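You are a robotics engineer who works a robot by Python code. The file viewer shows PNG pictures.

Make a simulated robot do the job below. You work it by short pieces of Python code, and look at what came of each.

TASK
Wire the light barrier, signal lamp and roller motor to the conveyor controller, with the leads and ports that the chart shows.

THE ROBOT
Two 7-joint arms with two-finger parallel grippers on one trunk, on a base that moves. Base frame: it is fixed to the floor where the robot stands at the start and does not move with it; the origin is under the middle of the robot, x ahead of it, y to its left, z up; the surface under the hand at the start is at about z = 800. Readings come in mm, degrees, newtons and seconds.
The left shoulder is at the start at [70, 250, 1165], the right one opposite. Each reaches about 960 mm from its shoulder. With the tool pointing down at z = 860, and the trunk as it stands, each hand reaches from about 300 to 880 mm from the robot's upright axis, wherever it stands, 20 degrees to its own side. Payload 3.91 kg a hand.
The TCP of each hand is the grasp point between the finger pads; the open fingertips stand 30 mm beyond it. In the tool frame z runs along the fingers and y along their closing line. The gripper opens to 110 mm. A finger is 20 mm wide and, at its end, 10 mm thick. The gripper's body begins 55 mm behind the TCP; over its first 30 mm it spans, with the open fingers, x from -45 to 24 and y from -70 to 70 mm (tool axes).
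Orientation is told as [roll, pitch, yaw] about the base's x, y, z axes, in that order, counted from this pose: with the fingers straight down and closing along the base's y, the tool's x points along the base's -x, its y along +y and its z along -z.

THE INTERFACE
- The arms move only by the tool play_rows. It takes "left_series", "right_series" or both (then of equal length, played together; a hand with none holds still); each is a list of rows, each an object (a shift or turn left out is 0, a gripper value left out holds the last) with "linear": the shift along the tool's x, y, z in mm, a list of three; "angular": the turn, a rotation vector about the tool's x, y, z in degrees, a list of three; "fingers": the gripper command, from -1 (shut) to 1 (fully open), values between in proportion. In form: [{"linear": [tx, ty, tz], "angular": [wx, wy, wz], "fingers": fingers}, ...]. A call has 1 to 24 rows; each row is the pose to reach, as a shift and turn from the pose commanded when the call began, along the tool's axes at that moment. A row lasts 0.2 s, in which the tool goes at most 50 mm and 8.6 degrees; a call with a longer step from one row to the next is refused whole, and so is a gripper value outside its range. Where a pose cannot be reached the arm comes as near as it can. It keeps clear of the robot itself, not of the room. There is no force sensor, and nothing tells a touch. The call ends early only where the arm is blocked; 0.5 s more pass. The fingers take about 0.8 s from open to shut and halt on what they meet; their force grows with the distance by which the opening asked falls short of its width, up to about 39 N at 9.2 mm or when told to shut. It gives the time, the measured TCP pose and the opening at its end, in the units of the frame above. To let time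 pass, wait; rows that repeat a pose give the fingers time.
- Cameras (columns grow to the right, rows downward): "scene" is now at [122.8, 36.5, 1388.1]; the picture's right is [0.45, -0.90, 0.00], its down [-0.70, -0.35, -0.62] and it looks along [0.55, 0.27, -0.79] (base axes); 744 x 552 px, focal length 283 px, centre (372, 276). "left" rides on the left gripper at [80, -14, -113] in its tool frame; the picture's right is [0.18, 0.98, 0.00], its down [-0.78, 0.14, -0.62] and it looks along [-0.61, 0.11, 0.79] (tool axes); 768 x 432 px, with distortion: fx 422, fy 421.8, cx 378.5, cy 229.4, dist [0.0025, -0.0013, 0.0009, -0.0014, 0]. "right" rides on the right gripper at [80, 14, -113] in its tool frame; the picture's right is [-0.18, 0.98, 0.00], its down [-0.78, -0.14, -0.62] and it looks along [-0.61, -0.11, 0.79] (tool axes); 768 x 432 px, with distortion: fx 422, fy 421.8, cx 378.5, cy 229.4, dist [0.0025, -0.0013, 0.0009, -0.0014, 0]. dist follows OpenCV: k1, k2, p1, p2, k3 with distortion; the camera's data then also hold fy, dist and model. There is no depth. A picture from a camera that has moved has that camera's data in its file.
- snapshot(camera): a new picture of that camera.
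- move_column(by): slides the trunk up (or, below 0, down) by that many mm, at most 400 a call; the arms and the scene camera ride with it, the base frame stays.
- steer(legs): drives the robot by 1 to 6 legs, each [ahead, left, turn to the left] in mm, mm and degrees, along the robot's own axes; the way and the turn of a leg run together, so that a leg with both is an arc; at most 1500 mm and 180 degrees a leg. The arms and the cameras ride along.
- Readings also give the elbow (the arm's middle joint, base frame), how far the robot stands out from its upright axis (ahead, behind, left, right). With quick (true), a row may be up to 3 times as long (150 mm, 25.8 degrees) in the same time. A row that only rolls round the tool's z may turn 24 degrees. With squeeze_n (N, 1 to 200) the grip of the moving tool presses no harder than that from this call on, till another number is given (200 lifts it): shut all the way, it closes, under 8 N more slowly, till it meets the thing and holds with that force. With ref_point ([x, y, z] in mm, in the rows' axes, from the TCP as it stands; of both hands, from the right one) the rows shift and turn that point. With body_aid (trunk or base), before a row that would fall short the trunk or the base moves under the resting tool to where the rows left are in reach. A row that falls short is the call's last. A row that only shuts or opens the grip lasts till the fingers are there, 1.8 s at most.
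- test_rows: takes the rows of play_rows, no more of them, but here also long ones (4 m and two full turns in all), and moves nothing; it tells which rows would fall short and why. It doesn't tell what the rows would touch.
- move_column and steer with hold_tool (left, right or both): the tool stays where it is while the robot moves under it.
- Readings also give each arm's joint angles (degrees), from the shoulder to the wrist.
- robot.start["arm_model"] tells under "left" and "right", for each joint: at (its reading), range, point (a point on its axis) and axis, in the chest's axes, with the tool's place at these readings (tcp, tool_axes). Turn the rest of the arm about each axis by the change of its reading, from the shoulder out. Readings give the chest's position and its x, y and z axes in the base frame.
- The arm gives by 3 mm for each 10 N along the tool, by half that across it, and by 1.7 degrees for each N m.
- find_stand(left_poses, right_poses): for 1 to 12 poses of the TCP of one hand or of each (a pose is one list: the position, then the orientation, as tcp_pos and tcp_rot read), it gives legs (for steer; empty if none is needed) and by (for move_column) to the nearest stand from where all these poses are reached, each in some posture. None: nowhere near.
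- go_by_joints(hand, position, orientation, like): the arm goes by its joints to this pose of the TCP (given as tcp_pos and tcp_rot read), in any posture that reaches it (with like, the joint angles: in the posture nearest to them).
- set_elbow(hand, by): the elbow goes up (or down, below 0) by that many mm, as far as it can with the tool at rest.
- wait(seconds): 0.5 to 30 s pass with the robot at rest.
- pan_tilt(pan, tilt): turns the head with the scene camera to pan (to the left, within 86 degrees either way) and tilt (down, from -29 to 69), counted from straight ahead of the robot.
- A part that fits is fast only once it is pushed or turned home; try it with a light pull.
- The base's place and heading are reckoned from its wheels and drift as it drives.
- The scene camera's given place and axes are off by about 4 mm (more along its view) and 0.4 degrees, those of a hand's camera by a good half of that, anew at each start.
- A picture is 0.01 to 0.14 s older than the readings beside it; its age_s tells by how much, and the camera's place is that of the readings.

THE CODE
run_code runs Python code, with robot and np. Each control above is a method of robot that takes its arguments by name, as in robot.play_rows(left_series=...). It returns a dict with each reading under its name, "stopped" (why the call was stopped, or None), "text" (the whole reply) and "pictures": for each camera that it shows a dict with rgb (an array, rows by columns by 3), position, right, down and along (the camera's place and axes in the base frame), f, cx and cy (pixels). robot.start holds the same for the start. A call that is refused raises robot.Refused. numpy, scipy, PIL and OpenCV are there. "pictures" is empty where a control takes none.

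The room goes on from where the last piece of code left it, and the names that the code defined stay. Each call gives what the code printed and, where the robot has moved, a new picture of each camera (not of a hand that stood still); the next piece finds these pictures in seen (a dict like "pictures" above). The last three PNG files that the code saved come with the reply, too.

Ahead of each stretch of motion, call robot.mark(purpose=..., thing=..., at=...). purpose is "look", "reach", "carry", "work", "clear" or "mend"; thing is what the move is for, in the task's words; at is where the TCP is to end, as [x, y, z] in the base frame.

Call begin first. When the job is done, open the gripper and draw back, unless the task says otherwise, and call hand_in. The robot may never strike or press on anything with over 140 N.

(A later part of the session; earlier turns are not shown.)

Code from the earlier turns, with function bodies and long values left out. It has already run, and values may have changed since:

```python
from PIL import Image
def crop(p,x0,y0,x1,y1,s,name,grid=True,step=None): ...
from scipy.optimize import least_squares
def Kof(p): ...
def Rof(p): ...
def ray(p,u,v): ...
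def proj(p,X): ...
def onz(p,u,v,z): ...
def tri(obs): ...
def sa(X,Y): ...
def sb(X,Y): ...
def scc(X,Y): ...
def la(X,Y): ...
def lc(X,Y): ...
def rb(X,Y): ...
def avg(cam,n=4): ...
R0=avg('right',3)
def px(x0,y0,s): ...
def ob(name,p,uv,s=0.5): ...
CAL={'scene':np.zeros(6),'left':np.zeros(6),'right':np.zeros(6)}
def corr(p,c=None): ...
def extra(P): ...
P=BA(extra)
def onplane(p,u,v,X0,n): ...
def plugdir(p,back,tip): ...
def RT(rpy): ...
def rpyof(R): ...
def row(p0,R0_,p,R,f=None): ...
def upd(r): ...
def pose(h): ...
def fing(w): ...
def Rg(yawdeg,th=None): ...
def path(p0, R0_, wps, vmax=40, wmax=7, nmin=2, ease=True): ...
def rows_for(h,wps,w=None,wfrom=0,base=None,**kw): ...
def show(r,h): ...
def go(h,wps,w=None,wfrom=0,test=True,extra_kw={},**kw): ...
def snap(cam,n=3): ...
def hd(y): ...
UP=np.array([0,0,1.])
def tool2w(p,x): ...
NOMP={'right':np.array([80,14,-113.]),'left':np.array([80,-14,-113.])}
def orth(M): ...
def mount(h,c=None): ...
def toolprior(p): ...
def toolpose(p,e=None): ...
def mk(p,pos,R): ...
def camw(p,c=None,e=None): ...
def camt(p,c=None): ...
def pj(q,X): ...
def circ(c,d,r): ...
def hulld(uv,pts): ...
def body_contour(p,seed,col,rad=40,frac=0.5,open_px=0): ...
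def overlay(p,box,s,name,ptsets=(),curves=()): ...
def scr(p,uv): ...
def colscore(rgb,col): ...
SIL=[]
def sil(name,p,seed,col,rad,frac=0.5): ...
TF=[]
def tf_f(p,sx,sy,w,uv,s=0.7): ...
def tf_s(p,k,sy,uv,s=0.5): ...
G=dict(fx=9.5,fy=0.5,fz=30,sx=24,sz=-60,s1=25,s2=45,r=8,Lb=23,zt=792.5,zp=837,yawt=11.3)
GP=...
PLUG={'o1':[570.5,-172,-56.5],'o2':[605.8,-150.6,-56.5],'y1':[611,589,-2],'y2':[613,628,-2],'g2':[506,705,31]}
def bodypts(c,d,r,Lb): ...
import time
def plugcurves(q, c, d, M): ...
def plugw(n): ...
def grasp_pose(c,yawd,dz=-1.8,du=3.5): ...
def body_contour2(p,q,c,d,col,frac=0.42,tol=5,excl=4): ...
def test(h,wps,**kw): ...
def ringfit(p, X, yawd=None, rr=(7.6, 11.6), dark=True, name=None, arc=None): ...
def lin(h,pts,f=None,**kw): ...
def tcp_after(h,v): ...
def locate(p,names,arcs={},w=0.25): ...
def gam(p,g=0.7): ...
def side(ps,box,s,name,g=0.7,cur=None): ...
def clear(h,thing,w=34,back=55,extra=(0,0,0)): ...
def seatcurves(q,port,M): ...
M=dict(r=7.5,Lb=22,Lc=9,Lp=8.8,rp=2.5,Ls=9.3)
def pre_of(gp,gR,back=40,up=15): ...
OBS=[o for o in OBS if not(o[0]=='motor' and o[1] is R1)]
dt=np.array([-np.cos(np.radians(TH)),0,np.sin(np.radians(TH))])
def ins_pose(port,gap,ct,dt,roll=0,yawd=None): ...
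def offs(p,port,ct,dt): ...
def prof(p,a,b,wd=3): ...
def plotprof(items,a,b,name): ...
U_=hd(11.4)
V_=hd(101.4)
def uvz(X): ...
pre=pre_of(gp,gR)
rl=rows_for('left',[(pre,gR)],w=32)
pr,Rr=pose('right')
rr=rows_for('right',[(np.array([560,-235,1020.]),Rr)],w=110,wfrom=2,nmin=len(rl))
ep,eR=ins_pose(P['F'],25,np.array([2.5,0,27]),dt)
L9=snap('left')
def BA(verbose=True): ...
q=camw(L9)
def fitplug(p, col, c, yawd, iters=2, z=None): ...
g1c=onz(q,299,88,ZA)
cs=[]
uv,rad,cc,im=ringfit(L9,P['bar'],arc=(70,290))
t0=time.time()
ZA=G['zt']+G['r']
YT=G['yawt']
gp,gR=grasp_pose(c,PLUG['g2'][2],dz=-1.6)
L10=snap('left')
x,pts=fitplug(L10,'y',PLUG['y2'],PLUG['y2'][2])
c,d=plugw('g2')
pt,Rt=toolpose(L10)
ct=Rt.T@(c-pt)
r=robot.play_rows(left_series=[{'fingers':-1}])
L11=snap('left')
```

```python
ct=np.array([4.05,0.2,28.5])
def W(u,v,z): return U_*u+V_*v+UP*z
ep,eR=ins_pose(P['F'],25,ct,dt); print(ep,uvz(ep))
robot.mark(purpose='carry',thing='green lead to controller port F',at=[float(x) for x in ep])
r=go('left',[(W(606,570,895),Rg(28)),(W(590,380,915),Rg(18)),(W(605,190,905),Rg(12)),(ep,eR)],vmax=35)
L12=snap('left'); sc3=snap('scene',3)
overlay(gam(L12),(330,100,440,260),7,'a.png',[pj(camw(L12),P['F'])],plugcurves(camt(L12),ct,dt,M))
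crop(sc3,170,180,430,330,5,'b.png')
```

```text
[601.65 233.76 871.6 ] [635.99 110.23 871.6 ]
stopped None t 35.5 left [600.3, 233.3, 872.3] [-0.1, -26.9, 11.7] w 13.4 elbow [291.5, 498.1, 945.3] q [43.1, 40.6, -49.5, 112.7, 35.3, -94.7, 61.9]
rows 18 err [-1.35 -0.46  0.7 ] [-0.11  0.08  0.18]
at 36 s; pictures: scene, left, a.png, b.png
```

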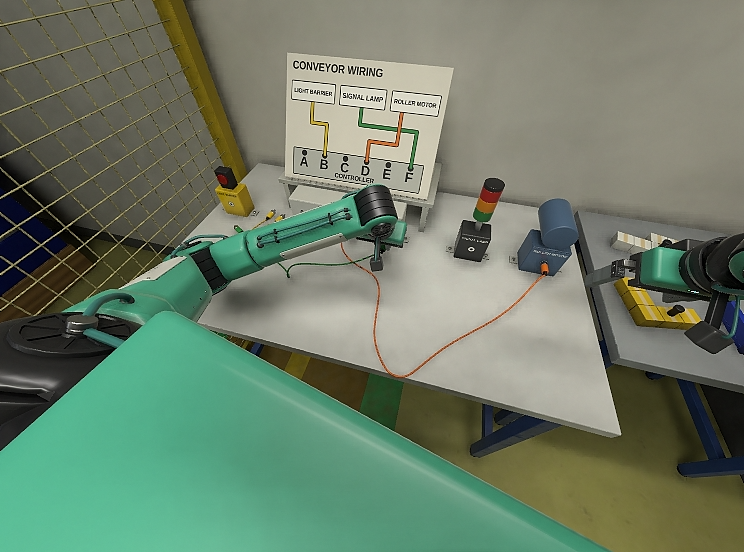

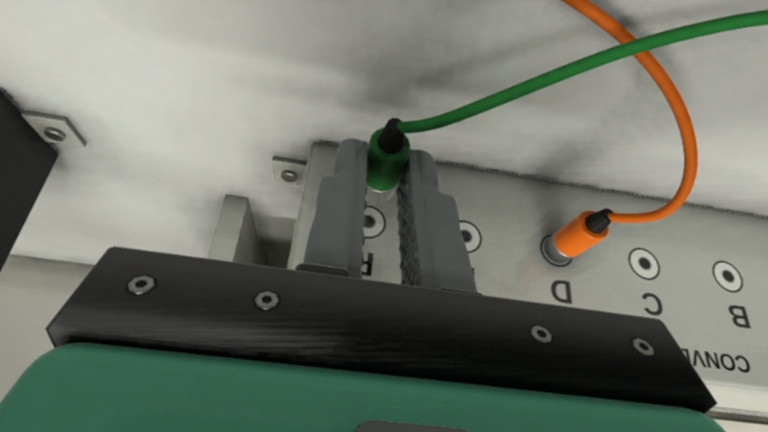

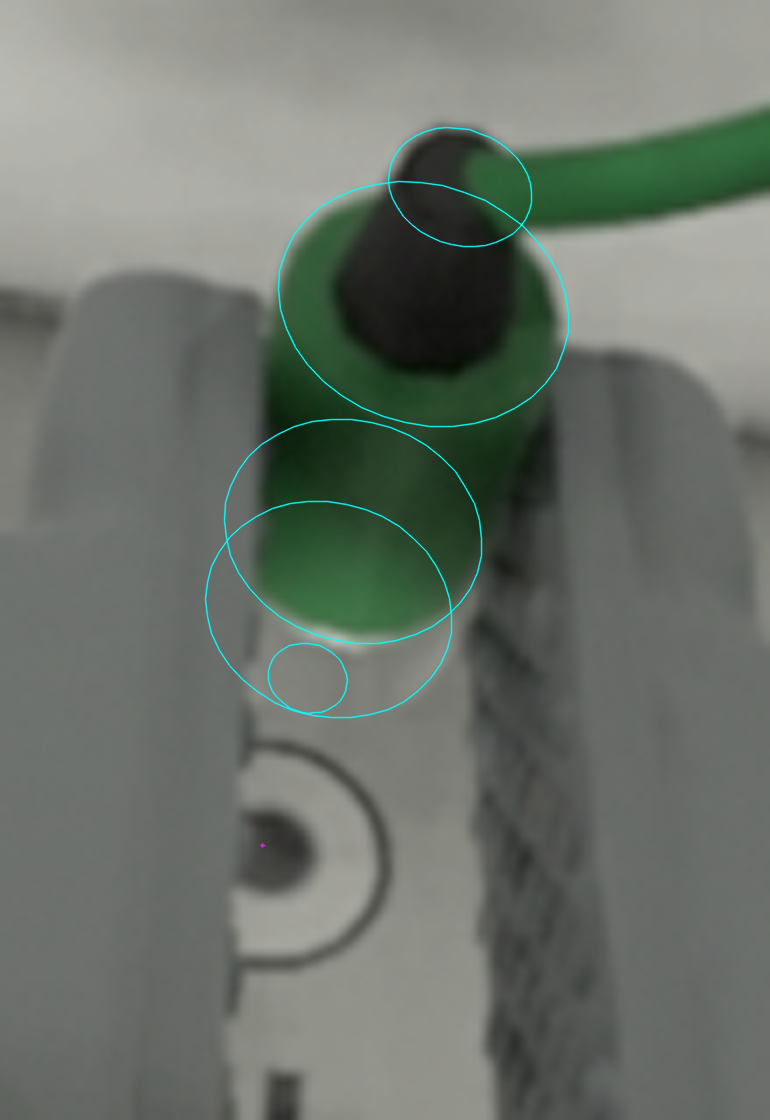

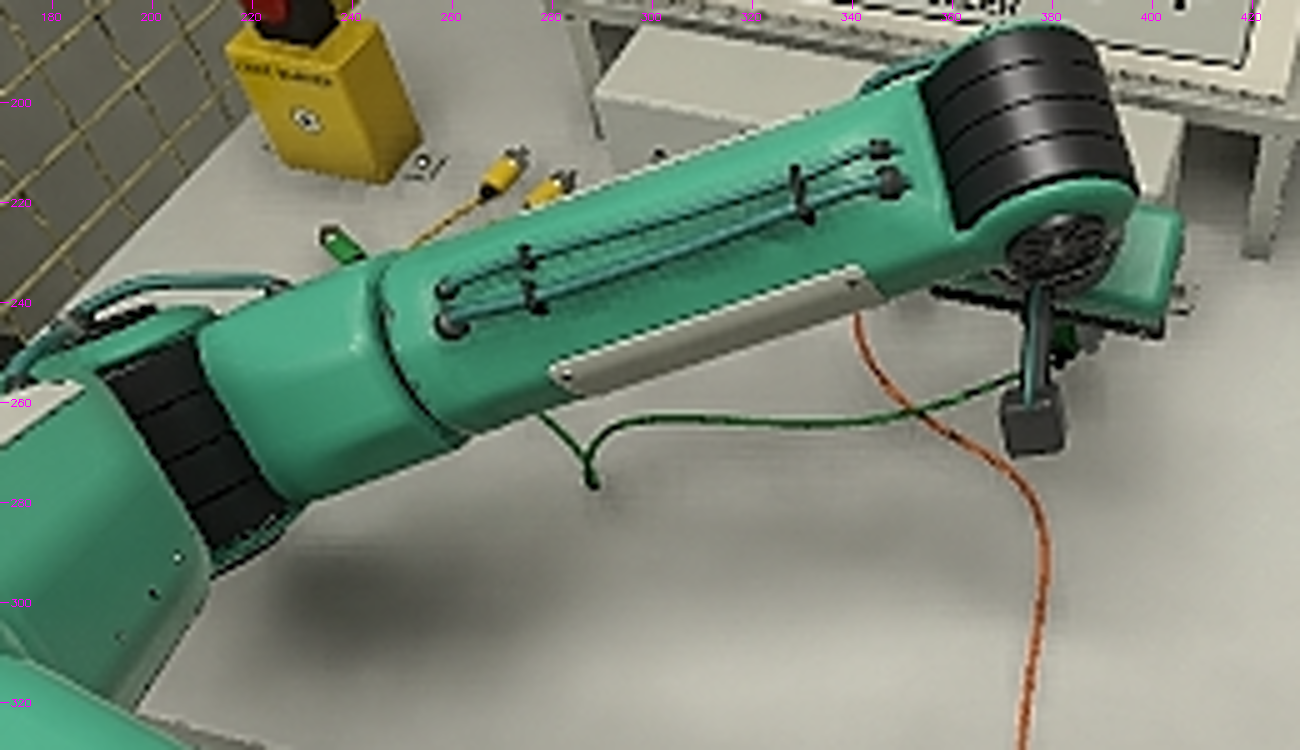

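```python
for n,uv,rad in locate(L12,'BCEF',arcs={'F':(80,280),'E':(100,290)}): ob(n,L12,uv,0.25)
ob('s3',L12,(290,176),0.8)
BA(); print(offs(L12,P['F'],ct,dt))
Image.fromarray(np.hstack([ringfit(L12,P[n],arc={'F':(80,280),'E':(100,290)}.get(n))[3] for n in 'BCEF'])).save('b.png')
```

```text
e [ 0.43 -0.1  -0.79  0.04  0.    0.01] res [-0.48 -0.03  0.37 -0.06  0.36 -0.26 -0.28  0.26] rad [np.float64(7.9), np.float64(7.95), np.float64(8.01), np.float64(8.01)]
scene [ 2.19  0.61  6.84  0.21  0.4  -0.35] [2.08 2.49 1.02 0.18 0.13 0.08]
left [-1.69  0.04 -0.84 -0.12 -0.1  -0.25] [0.24 0.42 0.46 0.11 0.08 0.05]
right [-0.64  2.39 -3.54  0.31  0.13 -0.03] [0.22 0.42 0.46 0.1  0.08 0.04]
{'fx': (9.53, 0.14), 'fy': (0.7, 0.14), 'fz': (29.89, 0.44), 'sx': (23.46, 0.54), 'sz': (-63.95, 0.61), 's1': (25.09, 0.23), 's2': (45.71, 0.42), 'r': (7.52, 0.08), 'Lb': (22.02, 0.28), 'zt': (799.41, 0.6), 'zp': (844.55, 0.48), 'yawt': (11.51, 0.1), 'bo': (-0.82, 0.19), 'by': (-0.73, 0.18), 'bg': (-1.02, 0.21)}
B [623.44 442.37 844.55] [0.49 0.35 0.49] [698.58 310.41 844.55]
D [643.37 344.43 844.54] [0.46 0.34 0.49] [698.76 210.47 844.54]
F [663.34 246.48 844.55] [0.48 0.34 0.49] [698.97 110.51 844.55]
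bar [566.81 721.67 844.59] [1.1  0.82 0.64] [698.27 595.4  844.59]
lamp [708.64  26.1  844.46] [0.6  0.46 0.62] [ 699.82 -114.48  844.46]
motor [ 744.49 -149.92  844.56] [0.78 0.47 0.53] [ 700.17 -294.12  844.56]
g1 [522.57 661.72  30.53] [0.71 0.54 1.05]
g2 [501.61 696.32  30.54] [0.62 0.59 0.62]
o1 [ 570.01 -167.53  -58.97] [0.48 0.63 1.07]
o2 [ 604.66 -146.04  -59.2 ] [0.49 0.57 0.67]
y1 [605.27 585.26  -3.49] [0.79 0.46 0.86]
y2 [607.16 623.75  -2.78] [0.82 0.47 0.66]
e [[0.4, 0.7, -0.6], [0.5, 0.2, 0.1], [0.0, 0.6, -0.7], [-0.8, 0.5, 0.7], [-0.5, -0.6, 0.5], [0.7, -0.7, -0.0], [-0.1, -0.1, -0.0], [0.0, -0.4, 0.9], [0.1, -0.2, -0.1], [-0.3, -0.1, -0.3], [-0.6, -0.2, 0.0], [0.1, -0.2, -0.5], [0.2, -0.2, 0.4], [0.2, 0.8, -0.2]]
  sil o2 -0.2 0.25;  sil o1 -0.16 0.39;  sil o1 0.2 0.31;  sil o2 0.22 0.25;  sil y1 -0.08 0.34;  sil y2 -0.08 0.35;  sil g2 -0.08 0.34;  sil o2 -0.07 0.48;  sil g2 -0.06 0.26;  sil g1 0.05 0.18;  sil y1 0.06 0.4;  sil y2 -0.11 0.22;  sil g2 0.08 0.56;  sil y2 0.21 0.32;cost 90.03043413738558
(np.float64(26.07213119227799), array([0.14, 0.87, 0.27]))
at 36 s; pictures: b.png
```

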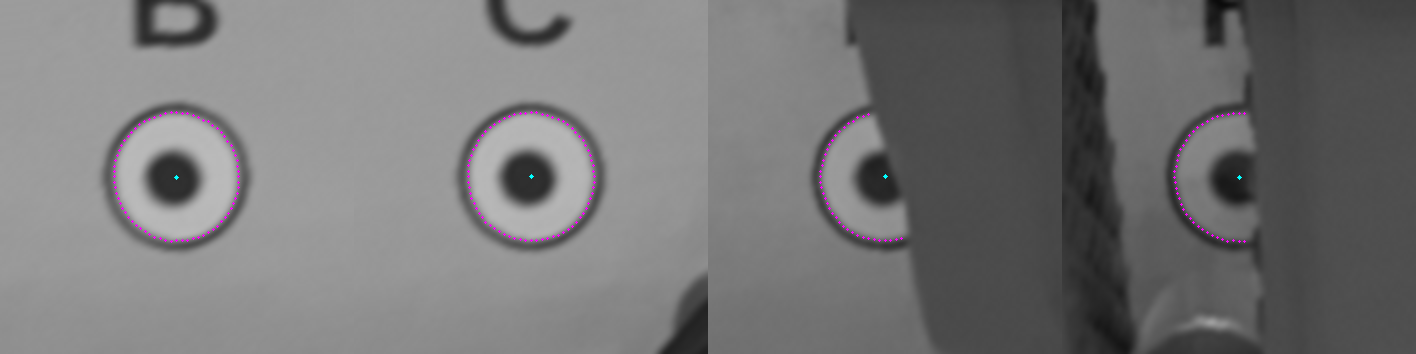

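```python
ct=np.array([4.05,0.05,28.5])
def start_pin(h,p,port,thing,depth=4.5,adj=np.zeros(3)):
    gap,e=offs(p,port,ct,dt); e=e+adj; v=e+dt*(gap+depth); print('gap,e',gap,e)
    robot.mark(purpose='carry',thing=thing,at=tcp_after(h,v))
    return lin(h,[e*.6+dt*7,e+dt*15,e+dt*(gap-4),e+dt*(gap-1),e+dt*(gap+2),v])
r=start_pin('left',L12,P['F'],'green lead to controller port F')
L13=snap('left'); locate(L13,'BC'); print(offs(L13,P['F'],ct,dt))
side([L12,L13],(350,112,416,226),9,'a.png')
```

```text
gap,e 26.07213119227799 [0.14 1.02 0.27]
stopped None t 37.2 left [628.6, 239.0, 871.3] [-0.2, -26.5, 11.6] w 13.4 elbow [305.4, 495.3, 950.3] q [45.7, 39.7, -50.0, 107.4, 36.8, -92.6, 59.1]
e [-1.7  -1.21  0.22 -0.08  0.   -0.04] res [ 1.18  0.75 -1.21 -0.82] rad [np.float64(6.97), np.float64(8.07)]
(np.float64(-1.2273200046847847), array([0.09, 1.55, 0.18]))
at 37 s; pictures: scene, left, a.png
```

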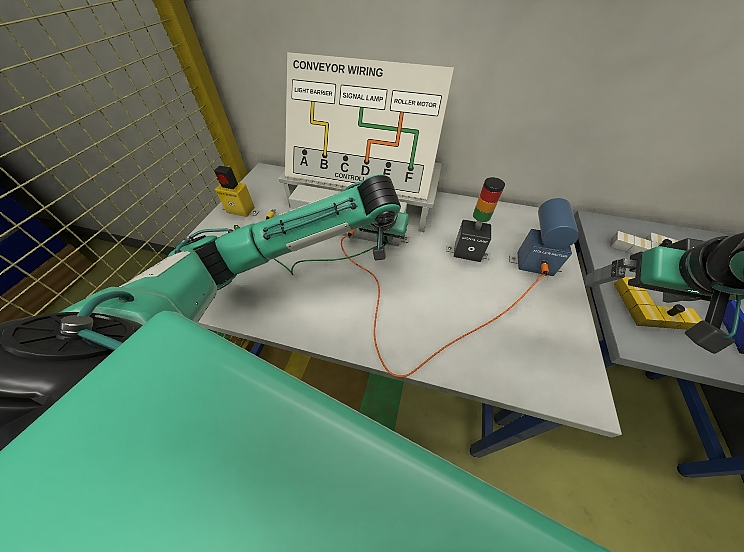

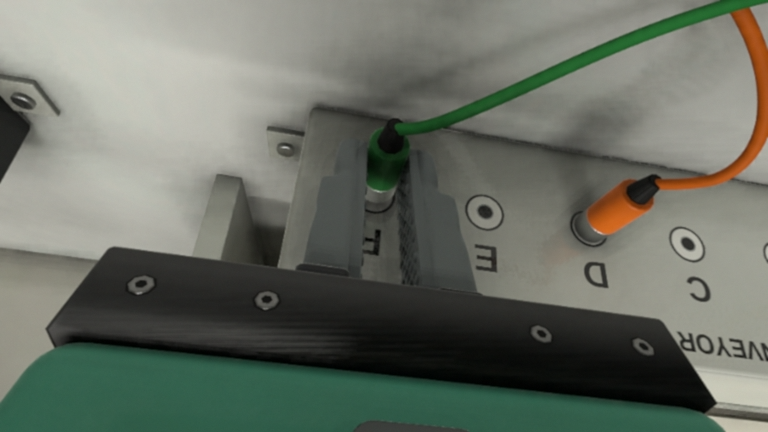

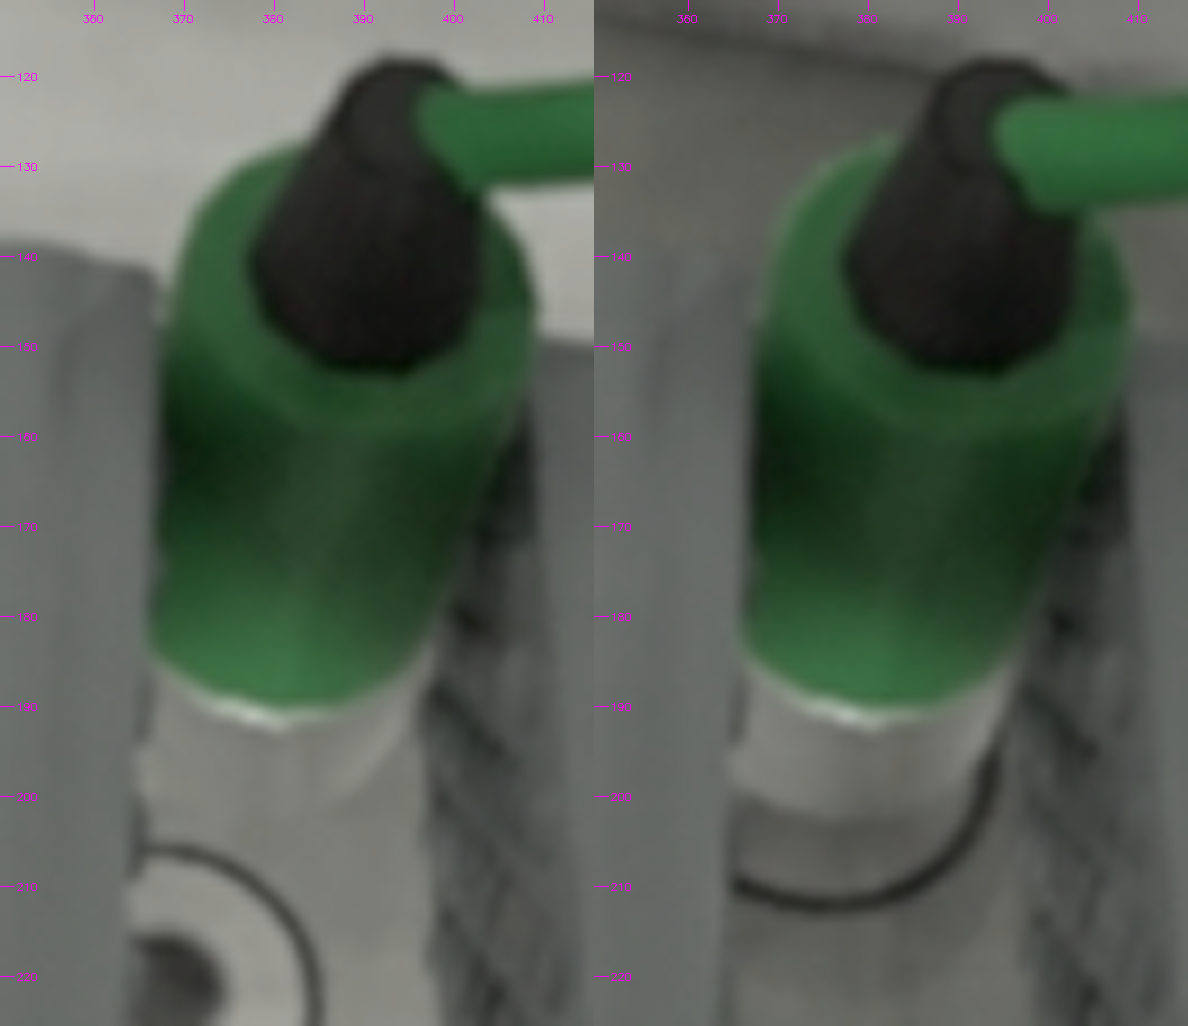

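```python
L13['e']=np.zeros(6); locate(L13,'CE'); print(offs(L13,P['F'],ct,dt))
```

```text
e [-0.6   0.63 -0.58  0.01  0.   -0.02] res [ 0.   -0.25  0.09  0.17] rad [np.float64(7.98), np.float64(8.02)]
(np.float64(-2.677534453696346), array([-0.26,  0.03, -0.52]))
at 37 s; pictures: none, as the robot has not moved
```

```python
def press(h,thing,by,dv=np.zeros(3)):
    robot.mark(purpose='work',thing=thing,at=tcp_after(h,dt*5))
    return lin(h,[dt*by*s+dv for s in(.25,.5,.75,1)])
def pull(h,thing,by):
    robot.mark(purpose='work',thing=thing,at=tcp_after(h,-dt*0.5))
    return lin(h,[-dt*by*s for s in(.5,.83,1)])
r=press('left','press the green plug into port F',12.5)
L14=snap('left'); locate(L14,'CE'); print(offs(L14,P['F'],ct,dt))
side([L13,L14],(350,112,416,226),9,'a.png')
plotprof([('L11',L11),('L13',L13),('L14',L14)],(381.5,180),(375.5,220),'b.png')
```

```text
stopped None t 38.2 left [635.2, 240.7, 872.0] [0.1, -25.8, 11.6] w 13.4 elbow [313.9, 490.3, 952.4] q [46.4, 39.0, -50.0, 105.5, 37.3, -92.7, 58.2]
e [-0.36  0.68 -0.57  0.01  0.    0.  ] res [-0.09 -0.02  0.17 -0.04] rad [np.float64(8.0), np.float64(8.0)]
(np.float64(-9.116049544362546), array([-0.36, -0.12, -0.7 ]))
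at 38 s; pictures: scene, left, a.png, b.png
```

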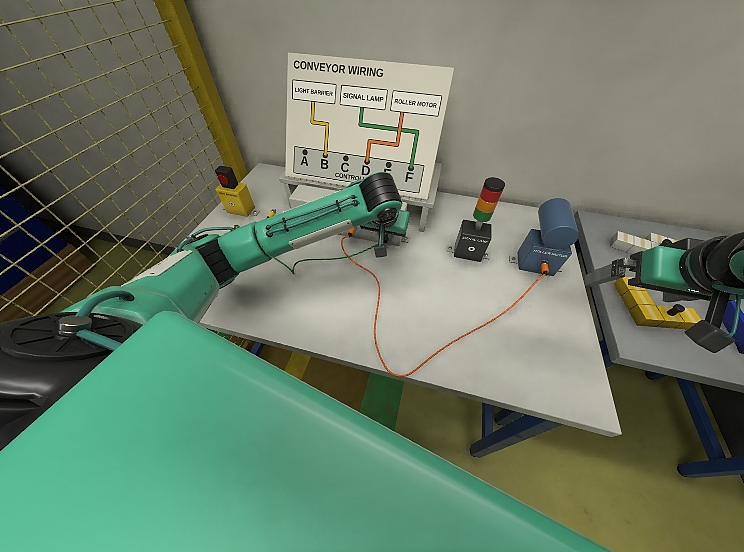

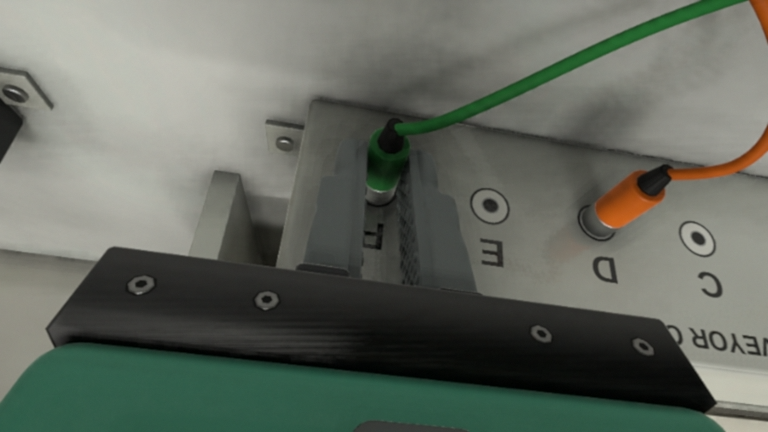

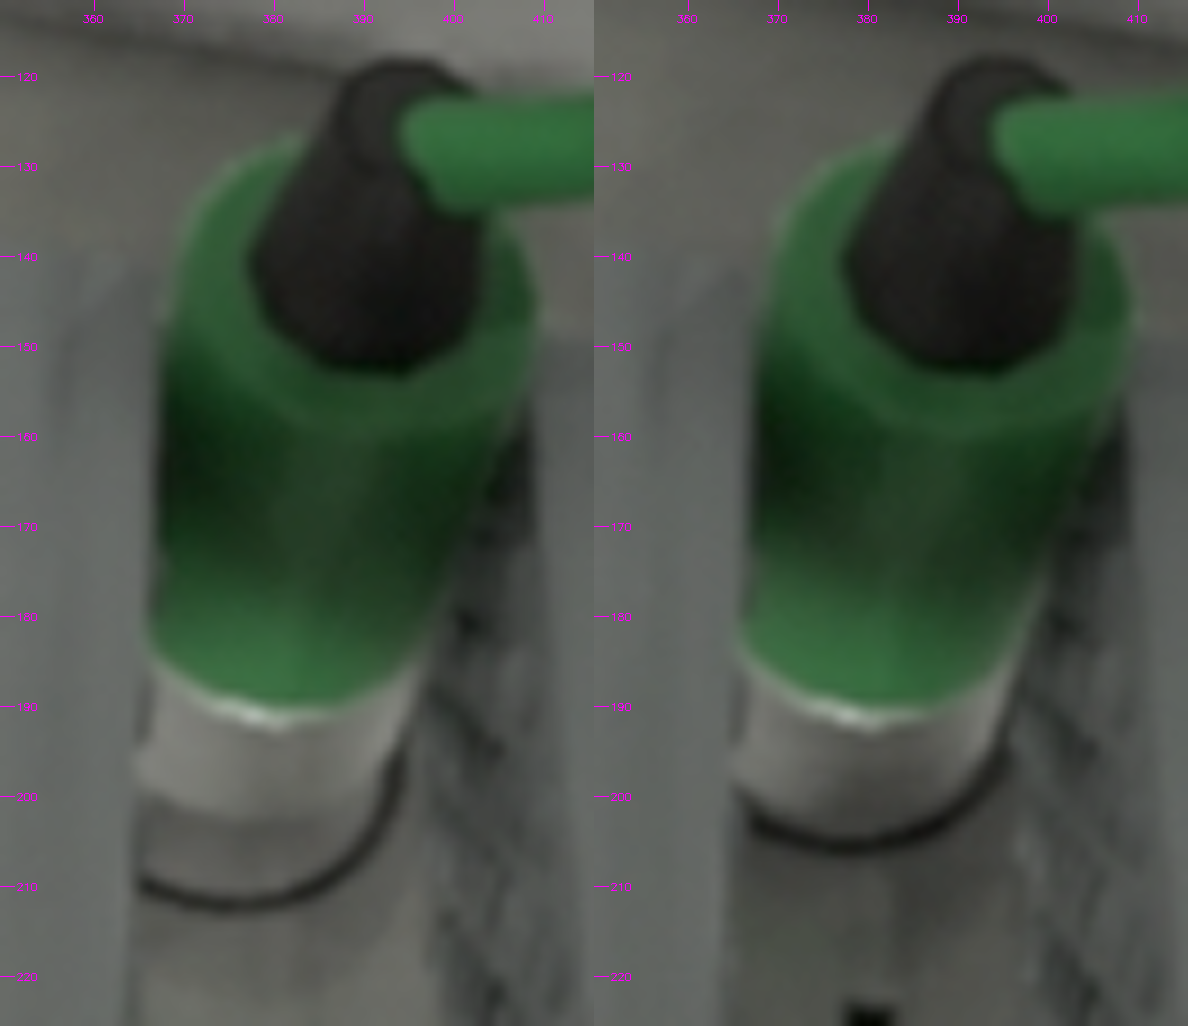

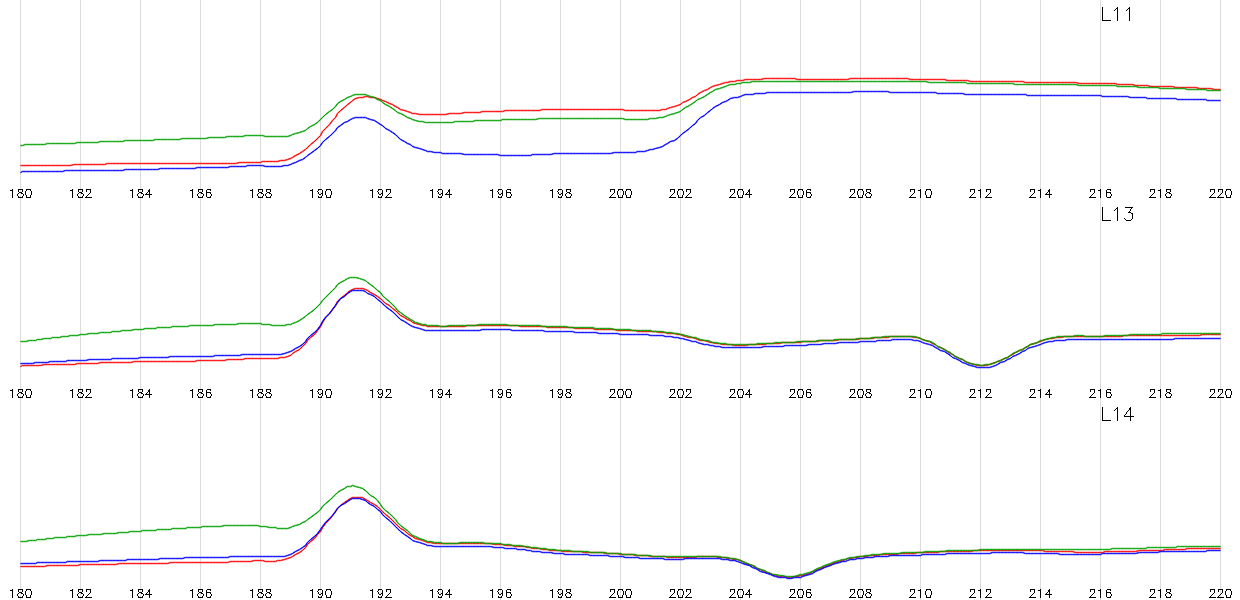

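```python
r=pull('left','light pull on the green plug in port F',10)
L15=snap('left'); locate(L15,'CE'); print(offs(L15,P['F'],ct,dt))
plotprof([('L14',L14),('L15',L15)],(381.5,180),(375.5,220),'b.png')
```

```text
stopped None t 38.9 left [634.7, 240.6, 871.5] [-0.1, -26.8, 11.6] w 13.4 elbow [308.2, 491.2, 950.3] q [45.9, 39.4, -49.9, 106.7, 36.3, -92.4, 58.9]
e [ 0.42  0.18 -0.73  0.01  0.    0.01] res [-0.19  0.04  0.19 -0.09] rad [np.float64(7.97), np.float64(8.0)]
(np.float64(-8.379831329960975), array([-0.17,  0.13, -0.33]))
at 39 s; pictures: scene, b.png
```

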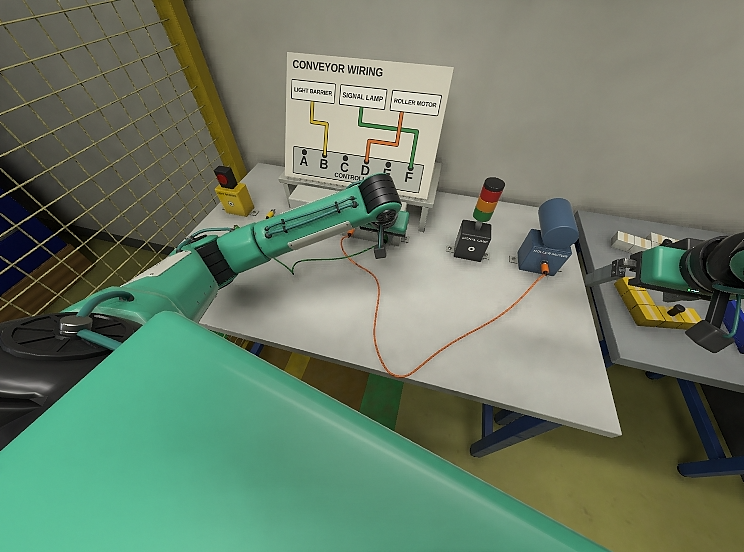

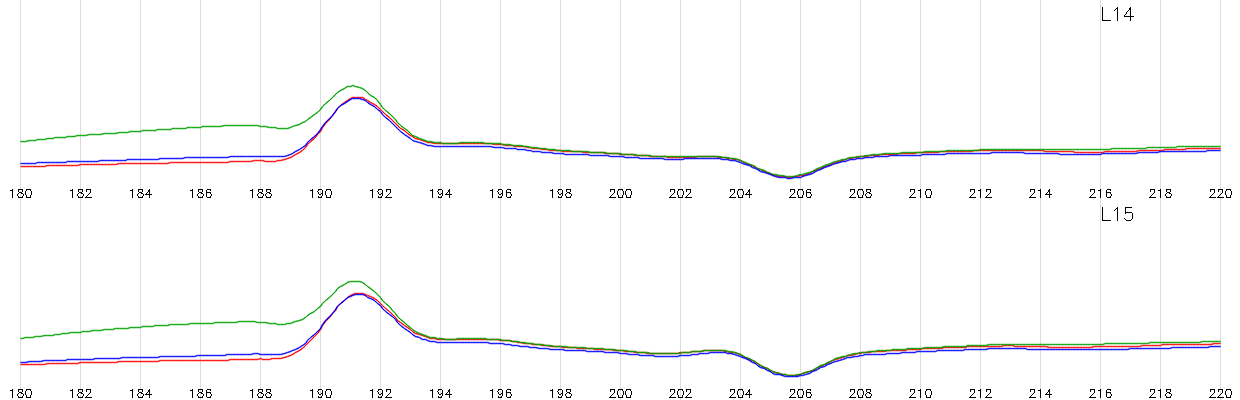

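```python
r=clear('left','green plug in port F',w=30)
L16=snap('left')
crop(L16,330,30,470,170,6,'a.png')
```

```text
stopped None t 40.4 left [608.5, 234.6, 919.9] [-0.1, -26.9, 11.6] w 30.7 elbow [312.9, 497.0, 959.8] q [48.0, 40.2, -47.6, 113.3, 39.4, -99.7, 61.0]
at 40 s; pictures: scene, left, a.png
```

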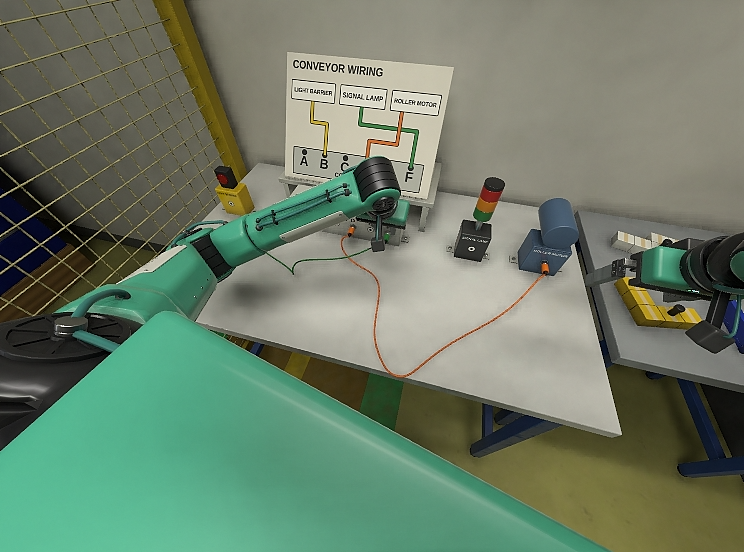

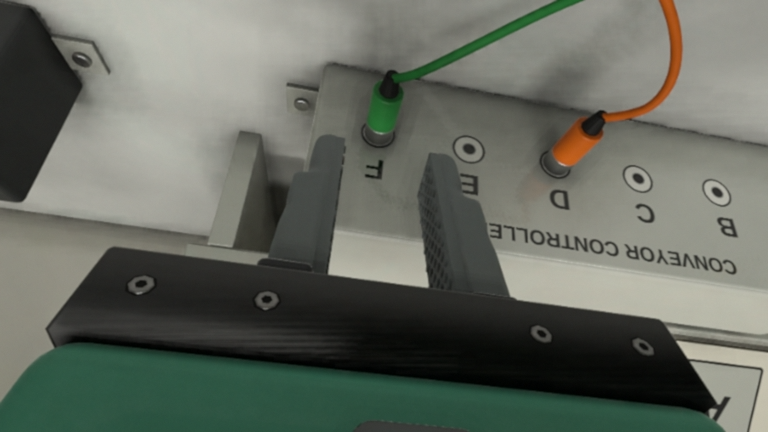

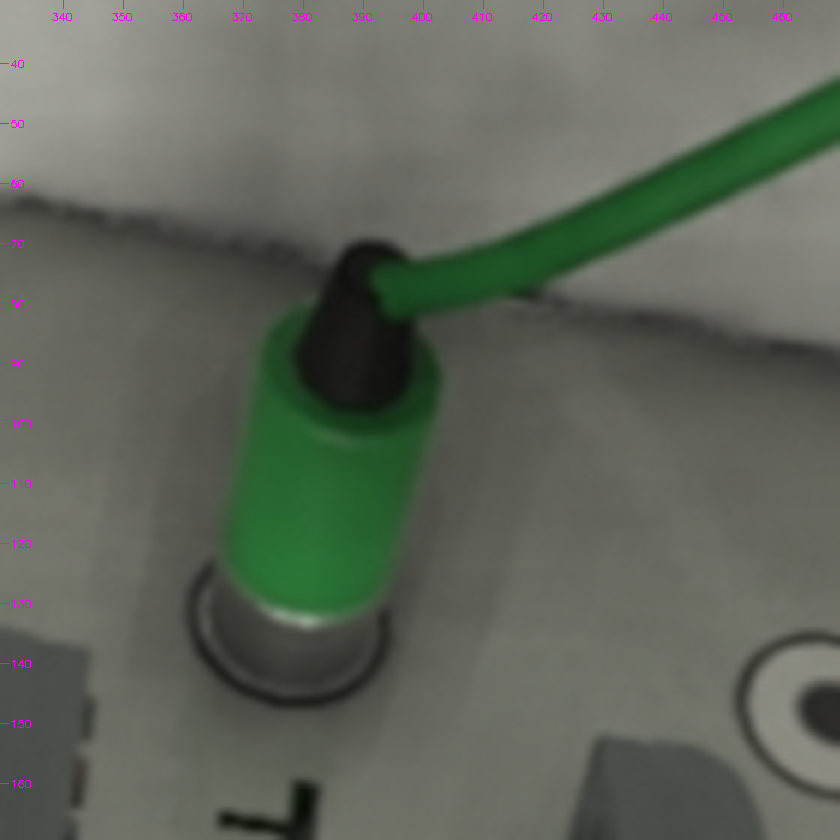

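```python
BOX={'ctrl':([699,75,799],[790,395,905]),'shelf':([765,40,905],[900,470,1300]),'leg':([781,438,799],[880,455,905]),'bar':([698,558,799],[760,633,890]),'barhead':([704,572,890],[755,618,950]),
     'lamp':([699,-152,799],[770,-78,890]),'tower':([710,-138,890],[756,-92,1020]),'motor':([699,-340,799],[790,-248,960]),'Dplug':([655,202,836],[699,219,853]),'Fplug':([655,102,836],[699,119,853]),'table':([330,-430,700],[1000,695,799])}
def gridbox(a,b,n=7): return np.array(np.meshgrid(*[np.linspace(a[i],b[i],n) for i in range(3)])).reshape(3,-1).T
def hand_pts(h,w):
    return {'body':gridbox([-45,-55,-110],[24,55,-55],12),'wrist':np.vstack([circ(np.array([0,0,z]),np.array([0,0,1.]),50) for z in(-115,-150,-190,-230)]),
     'cam':gridbox(NOMP[h]+[-20,-22,-40],NOMP[h]+[45,22,15],4),
     'fing':np.vstack([gridbox([-10,s*w/2,5],[10,s*(w/2+10),30],3) for s in(-1,1)]+[gridbox([-12,s*w/2,-55],[12,s*(w/2+15),5],4) for s in(-1,1)])}
def clearance(h,poses,w,skip=()):
    HP=hand_pts(h,w); out={}
    for p,R in poses:
        for k,pts in HP.items():
            X=p+pts@R.T; X=np.c_[X@U_,X@V_,X[:,2]]
            for nm,(a,b) in BOX.items():
                if nm in skip: continue
                dd=np.maximum(np.array(a)-X,X-np.array(b)); dist=np.where(dd.max(1)>0,np.linalg.norm(np.maximum(dd,0),axis=1),dd.max(1)).min()
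                out[(k,nm)]=min(out.get((k,nm),1e9),dist)
    return [(k,round(float(v),1)) for k,v in sorted(out.items(),key=lambda t:t[1])[:5]]
def dense(h,wps,base=None): return path(*(base or pose(h)),wps,vmax=8,wmax=2,ease=False)
c,d=plugw('y2'); gp,gR=grasp_pose(c,-1.5); pre=pre_of(gp,gR); print(uvz(pre),uvz(gp))
wps=[(W(630,380,925),Rg(3)),(pre,gR)]
print(clearance('left',dense('left',wps),31)); print(clearance('left',dense('left',[(gp,gR)],(pre,gR)),31))
c1_,_=plugw('y1'); g1p,g1R=grasp_pose(c1_,-3); print('y1',clearance('left',dense('left',[(g1p,g1R)],(pre_of(g1p,g1R),g1R)),31))
print(test('left',wps+[(gp,gR)]))
```

```text
[690.9  497.75 882.49] [708.6  493.69 831.85]
[(('body', 'barhead'), 20.3), (('fing', 'bar'), 29.9), (('fing', 'ctrl'), 33.0), (('fing', 'Fplug'), 37.5), (('fing', 'barhead'), 44.8)]
[(('fing', 'table'), 1.6), (('body', 'bar'), 5.4), (('body', 'barhead'), 20.3), (('fing', 'bar'), 29.8), (('wrist', 'barhead'), 32.2)]
y1 [(('fing', 'table'), 1.6), (('body', 'ctrl'), 4.6), (('fing', 'ctrl'), 28.8), (('body', 'bar'), 42.9), (('body', 'shelf'), 45.6)]
every row is in reach
at 40 s; pictures: scene
```

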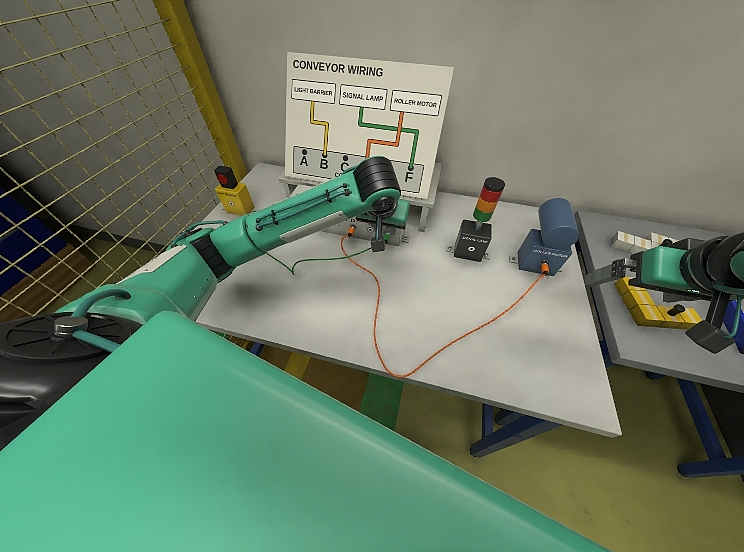

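```python
gp,gR=grasp_pose(c,2); pre=pre_of(gp,gR)
robot.mark(purpose='reach',thing='yellow lead, first plug',at=[float(x) for x in pre])
r=go('left',[(W(630,380,925),Rg(5)),(pre,gR)])
L17=snap('left'); sc4=snap('scene',3)
xs={}
for n in('y2','y1'):
    xs[n]=fitplug(L17,'y',PLUG[n],PLUG[n][2],iters=3); print(n,xs[n][0],PLUG[n])
overlay(L17,(240,0,480,180),5,'a.png',[xs[n][1] for n in xs],sum([plugcurves(camw(L17),np.array([*xs[n][0][:2],G['zt']+G['r']]),hd(xs[n][0][2]),M) for n in xs],[]))
crop(sc4,170,180,430,330,5,'b.png')
```

```text
stopped None t 43.8 left [583.2, 622.0, 883.9] [-0.2, -26.8, 2.0] w 30.7 elbow [125.0, 638.1, 1092.3] q [26.1, 78.3, -31.8, 90.0, 75.3, -58.1, 9.4]
rows 11 err [ 4.31 -0.76  1.41] [-0.19  0.19 -0.09]
y2 [610.13 621.16   6.55] [607.16 623.75  -2.78]
y1 [606.36 584.48  -3.54] [605.27 585.26  -3.49]
at 44 s; pictures: scene, left, a.png, b.png
```

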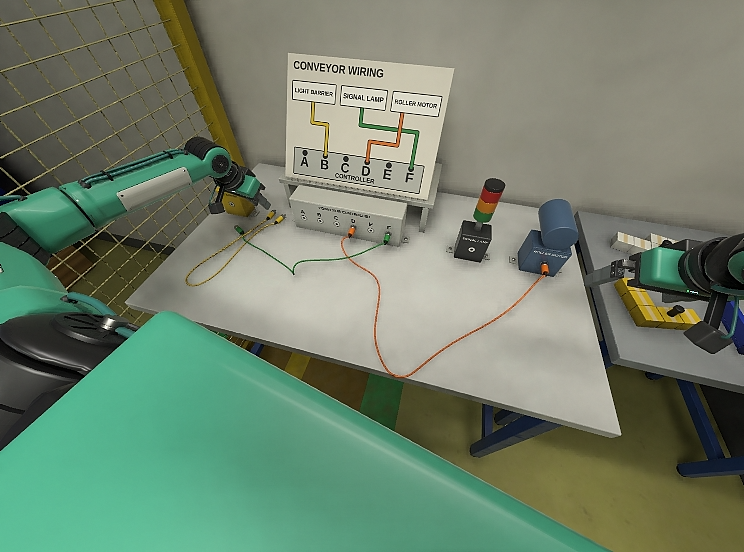

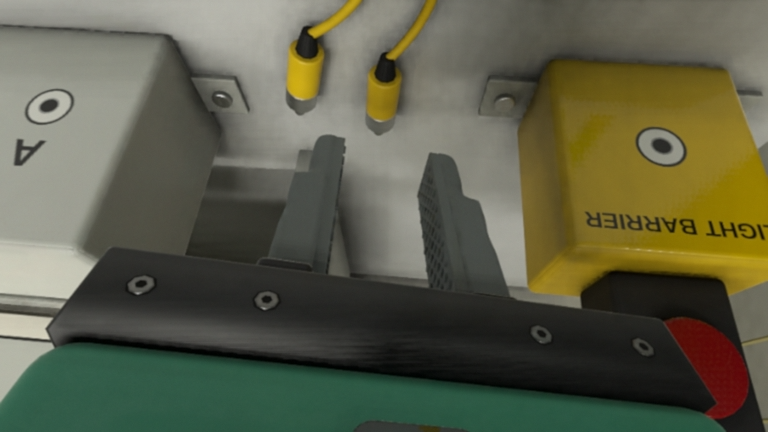

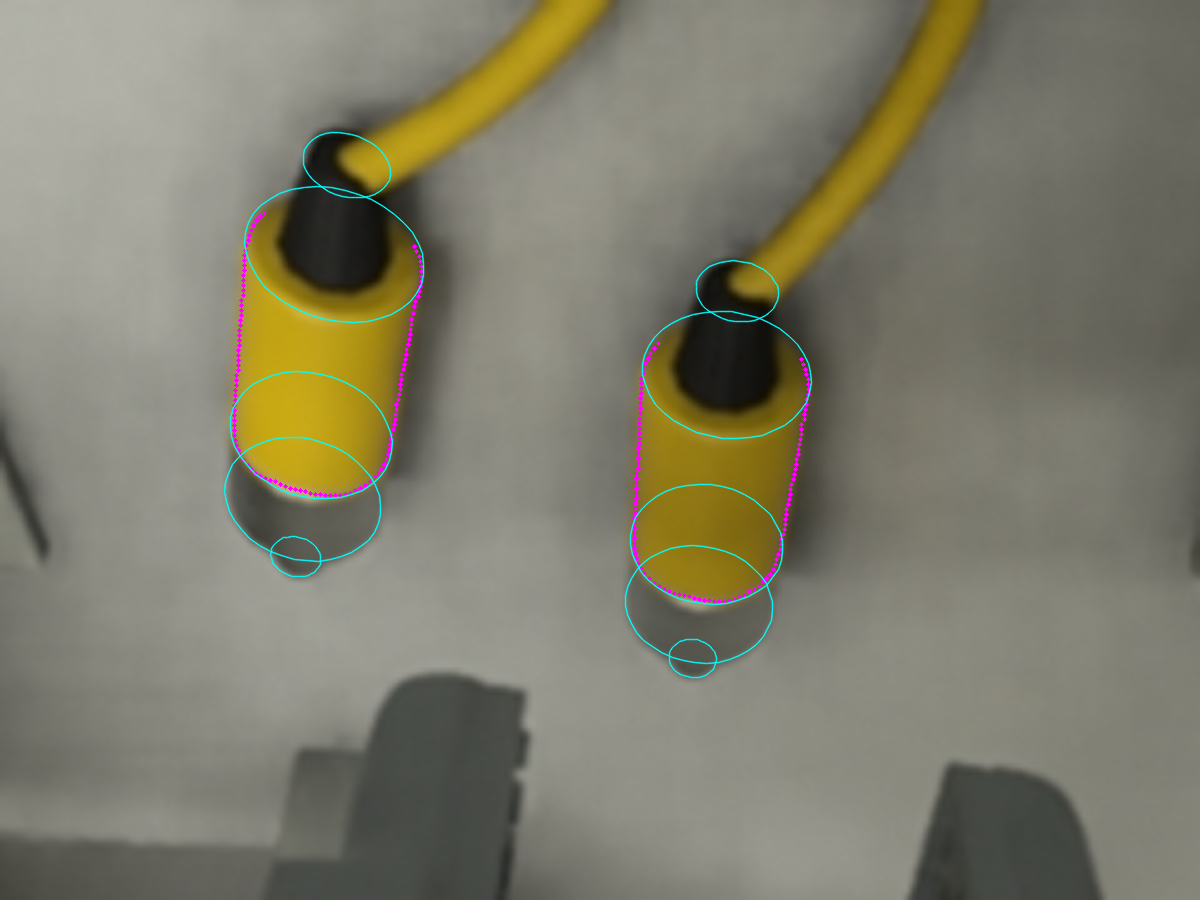

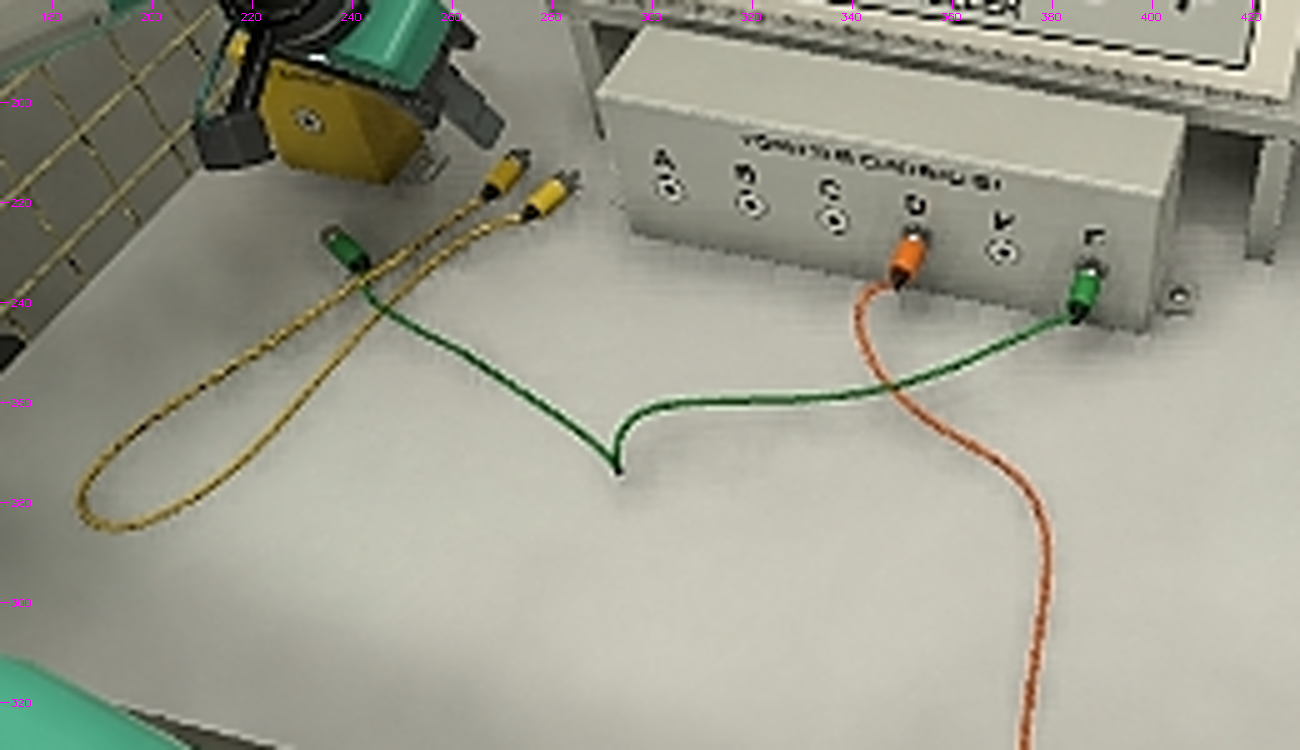

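```python
for n,uv,rad in locate(L17,['A','bar']): ob(n,L17,uv,0.25)
SIL.append(('y1',L17,xs['y1'][1])); PLUG['y2b']=xs['y2'][0]; SIL.append(('y2b',L17,xs['y2'][1]))
BA(False); print(PLUG['y2b'],P['bar'],L17['e'],G['zt'])
q=camw(L17); print('bar corners',uvz(onplane(q,572,246,P['bar'],U_)),uvz(onplane(q,552,62,P['bar'],U_)),'ctrl',uvz(onplane(q,82,247,P['A'],U_)),uvz(onplane(q,170,36,P['A'],U_)))
c,d=plugw('y2b'); gp,gR=grasp_pose(c,PLUG['y2b'][2],dz=-2.0)
print(clearance('left',dense('left',[(gp,gR)],toolpose(L17)),31))
robot.mark(purpose='reach',thing='yellow lead, first plug',at=[float(x) for x in gp])
r=go('left',[(gp,gR)],base=toolpose(L17),vmax=25)
L18=snap('left')
x,pts=fitplug(L18,'y',PLUG['y2b'],PLUG['y2b'][2]); SIL.append(('y2b',L18,pts))
for n,uv,rad in locate(L18,['bar']): ob(n,L18,uv,0.25)
BA(False); c,d=plugw('y2b')
pt,Rt=toolpose(L18); ct=Rt.T@(c-pt); print('plug in tool',ct,Rt.T@d,L18['e'])
r=robot.play_rows(left_series=[{'fingers':-1}]); upd(r); show(r,'left')
L19=snap('left')
ct[1]=0.05
Image.fromarray(np.hstack([overlay(gam(L18),(350,112,412,216),9,None,[pts],plugcurves(camw(L18),c,d,M)),overlay(gam(L19),(350,112,412,216),9,None,[],plugcurves(camt(L19),ct,dt,M))])).save('a.png')
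```

```text
e [-1.16  0.37 -0.35 -0.03  0.01  0.06] res [-0.   -0.29  0.06  0.21] rad [np.float64(8.03), np.float64(8.0)]
[608.67 621.41   6.53] [567.08 721.47 844.65] [-0.71  0.33 -0.41 -0.02  0.    0.04] 799.6271403956868
bar corners [698.5  558.15 888.29] [698.5  558.98 805.01] ctrl [698.72 396.78 902.23] [698.72 396.08 802.67]
[(('fing', 'table'), 1.6), (('body', 'bar'), 11.7), (('body', 'barhead'), 22.7), (('fing', 'bar'), 32.7), (('body', 'ctrl'), 38.6)]
stopped None t 44.9 left [595.5, 621.7, 833.6] [0.2, -27.3, 6.4] w 30.7 elbow [139.1, 631.7, 1059.4] q [27.2, 73.5, -35.8, 86.5, 68.3, -55.1, 15.4]
rows 3 err [-3.11  1.44  1.72] [ 0.21 -0.28 -0.04]
e [ 0.52 -0.5  -0.32  0.   -0.    0.  ] res [-0.05 -0.01] rad [np.float64(8.05)]
plug in tool [ 0.93 -0.85 28.25] [-0.89  0.    0.46] [ 0.65  0.11 -0.4   0.01 -0.    0.  ]
stopped None t 45.6 left [596.9, 621.7, 833.1] [0.2, -27.3, 6.4] w 13.4 elbow [141.0, 632.8, 1062.4] q [27.3, 73.4, -35.8, 86.3, 68.4, -55.2, 15.3]
at 46 s; pictures: scene, left, a.png
```

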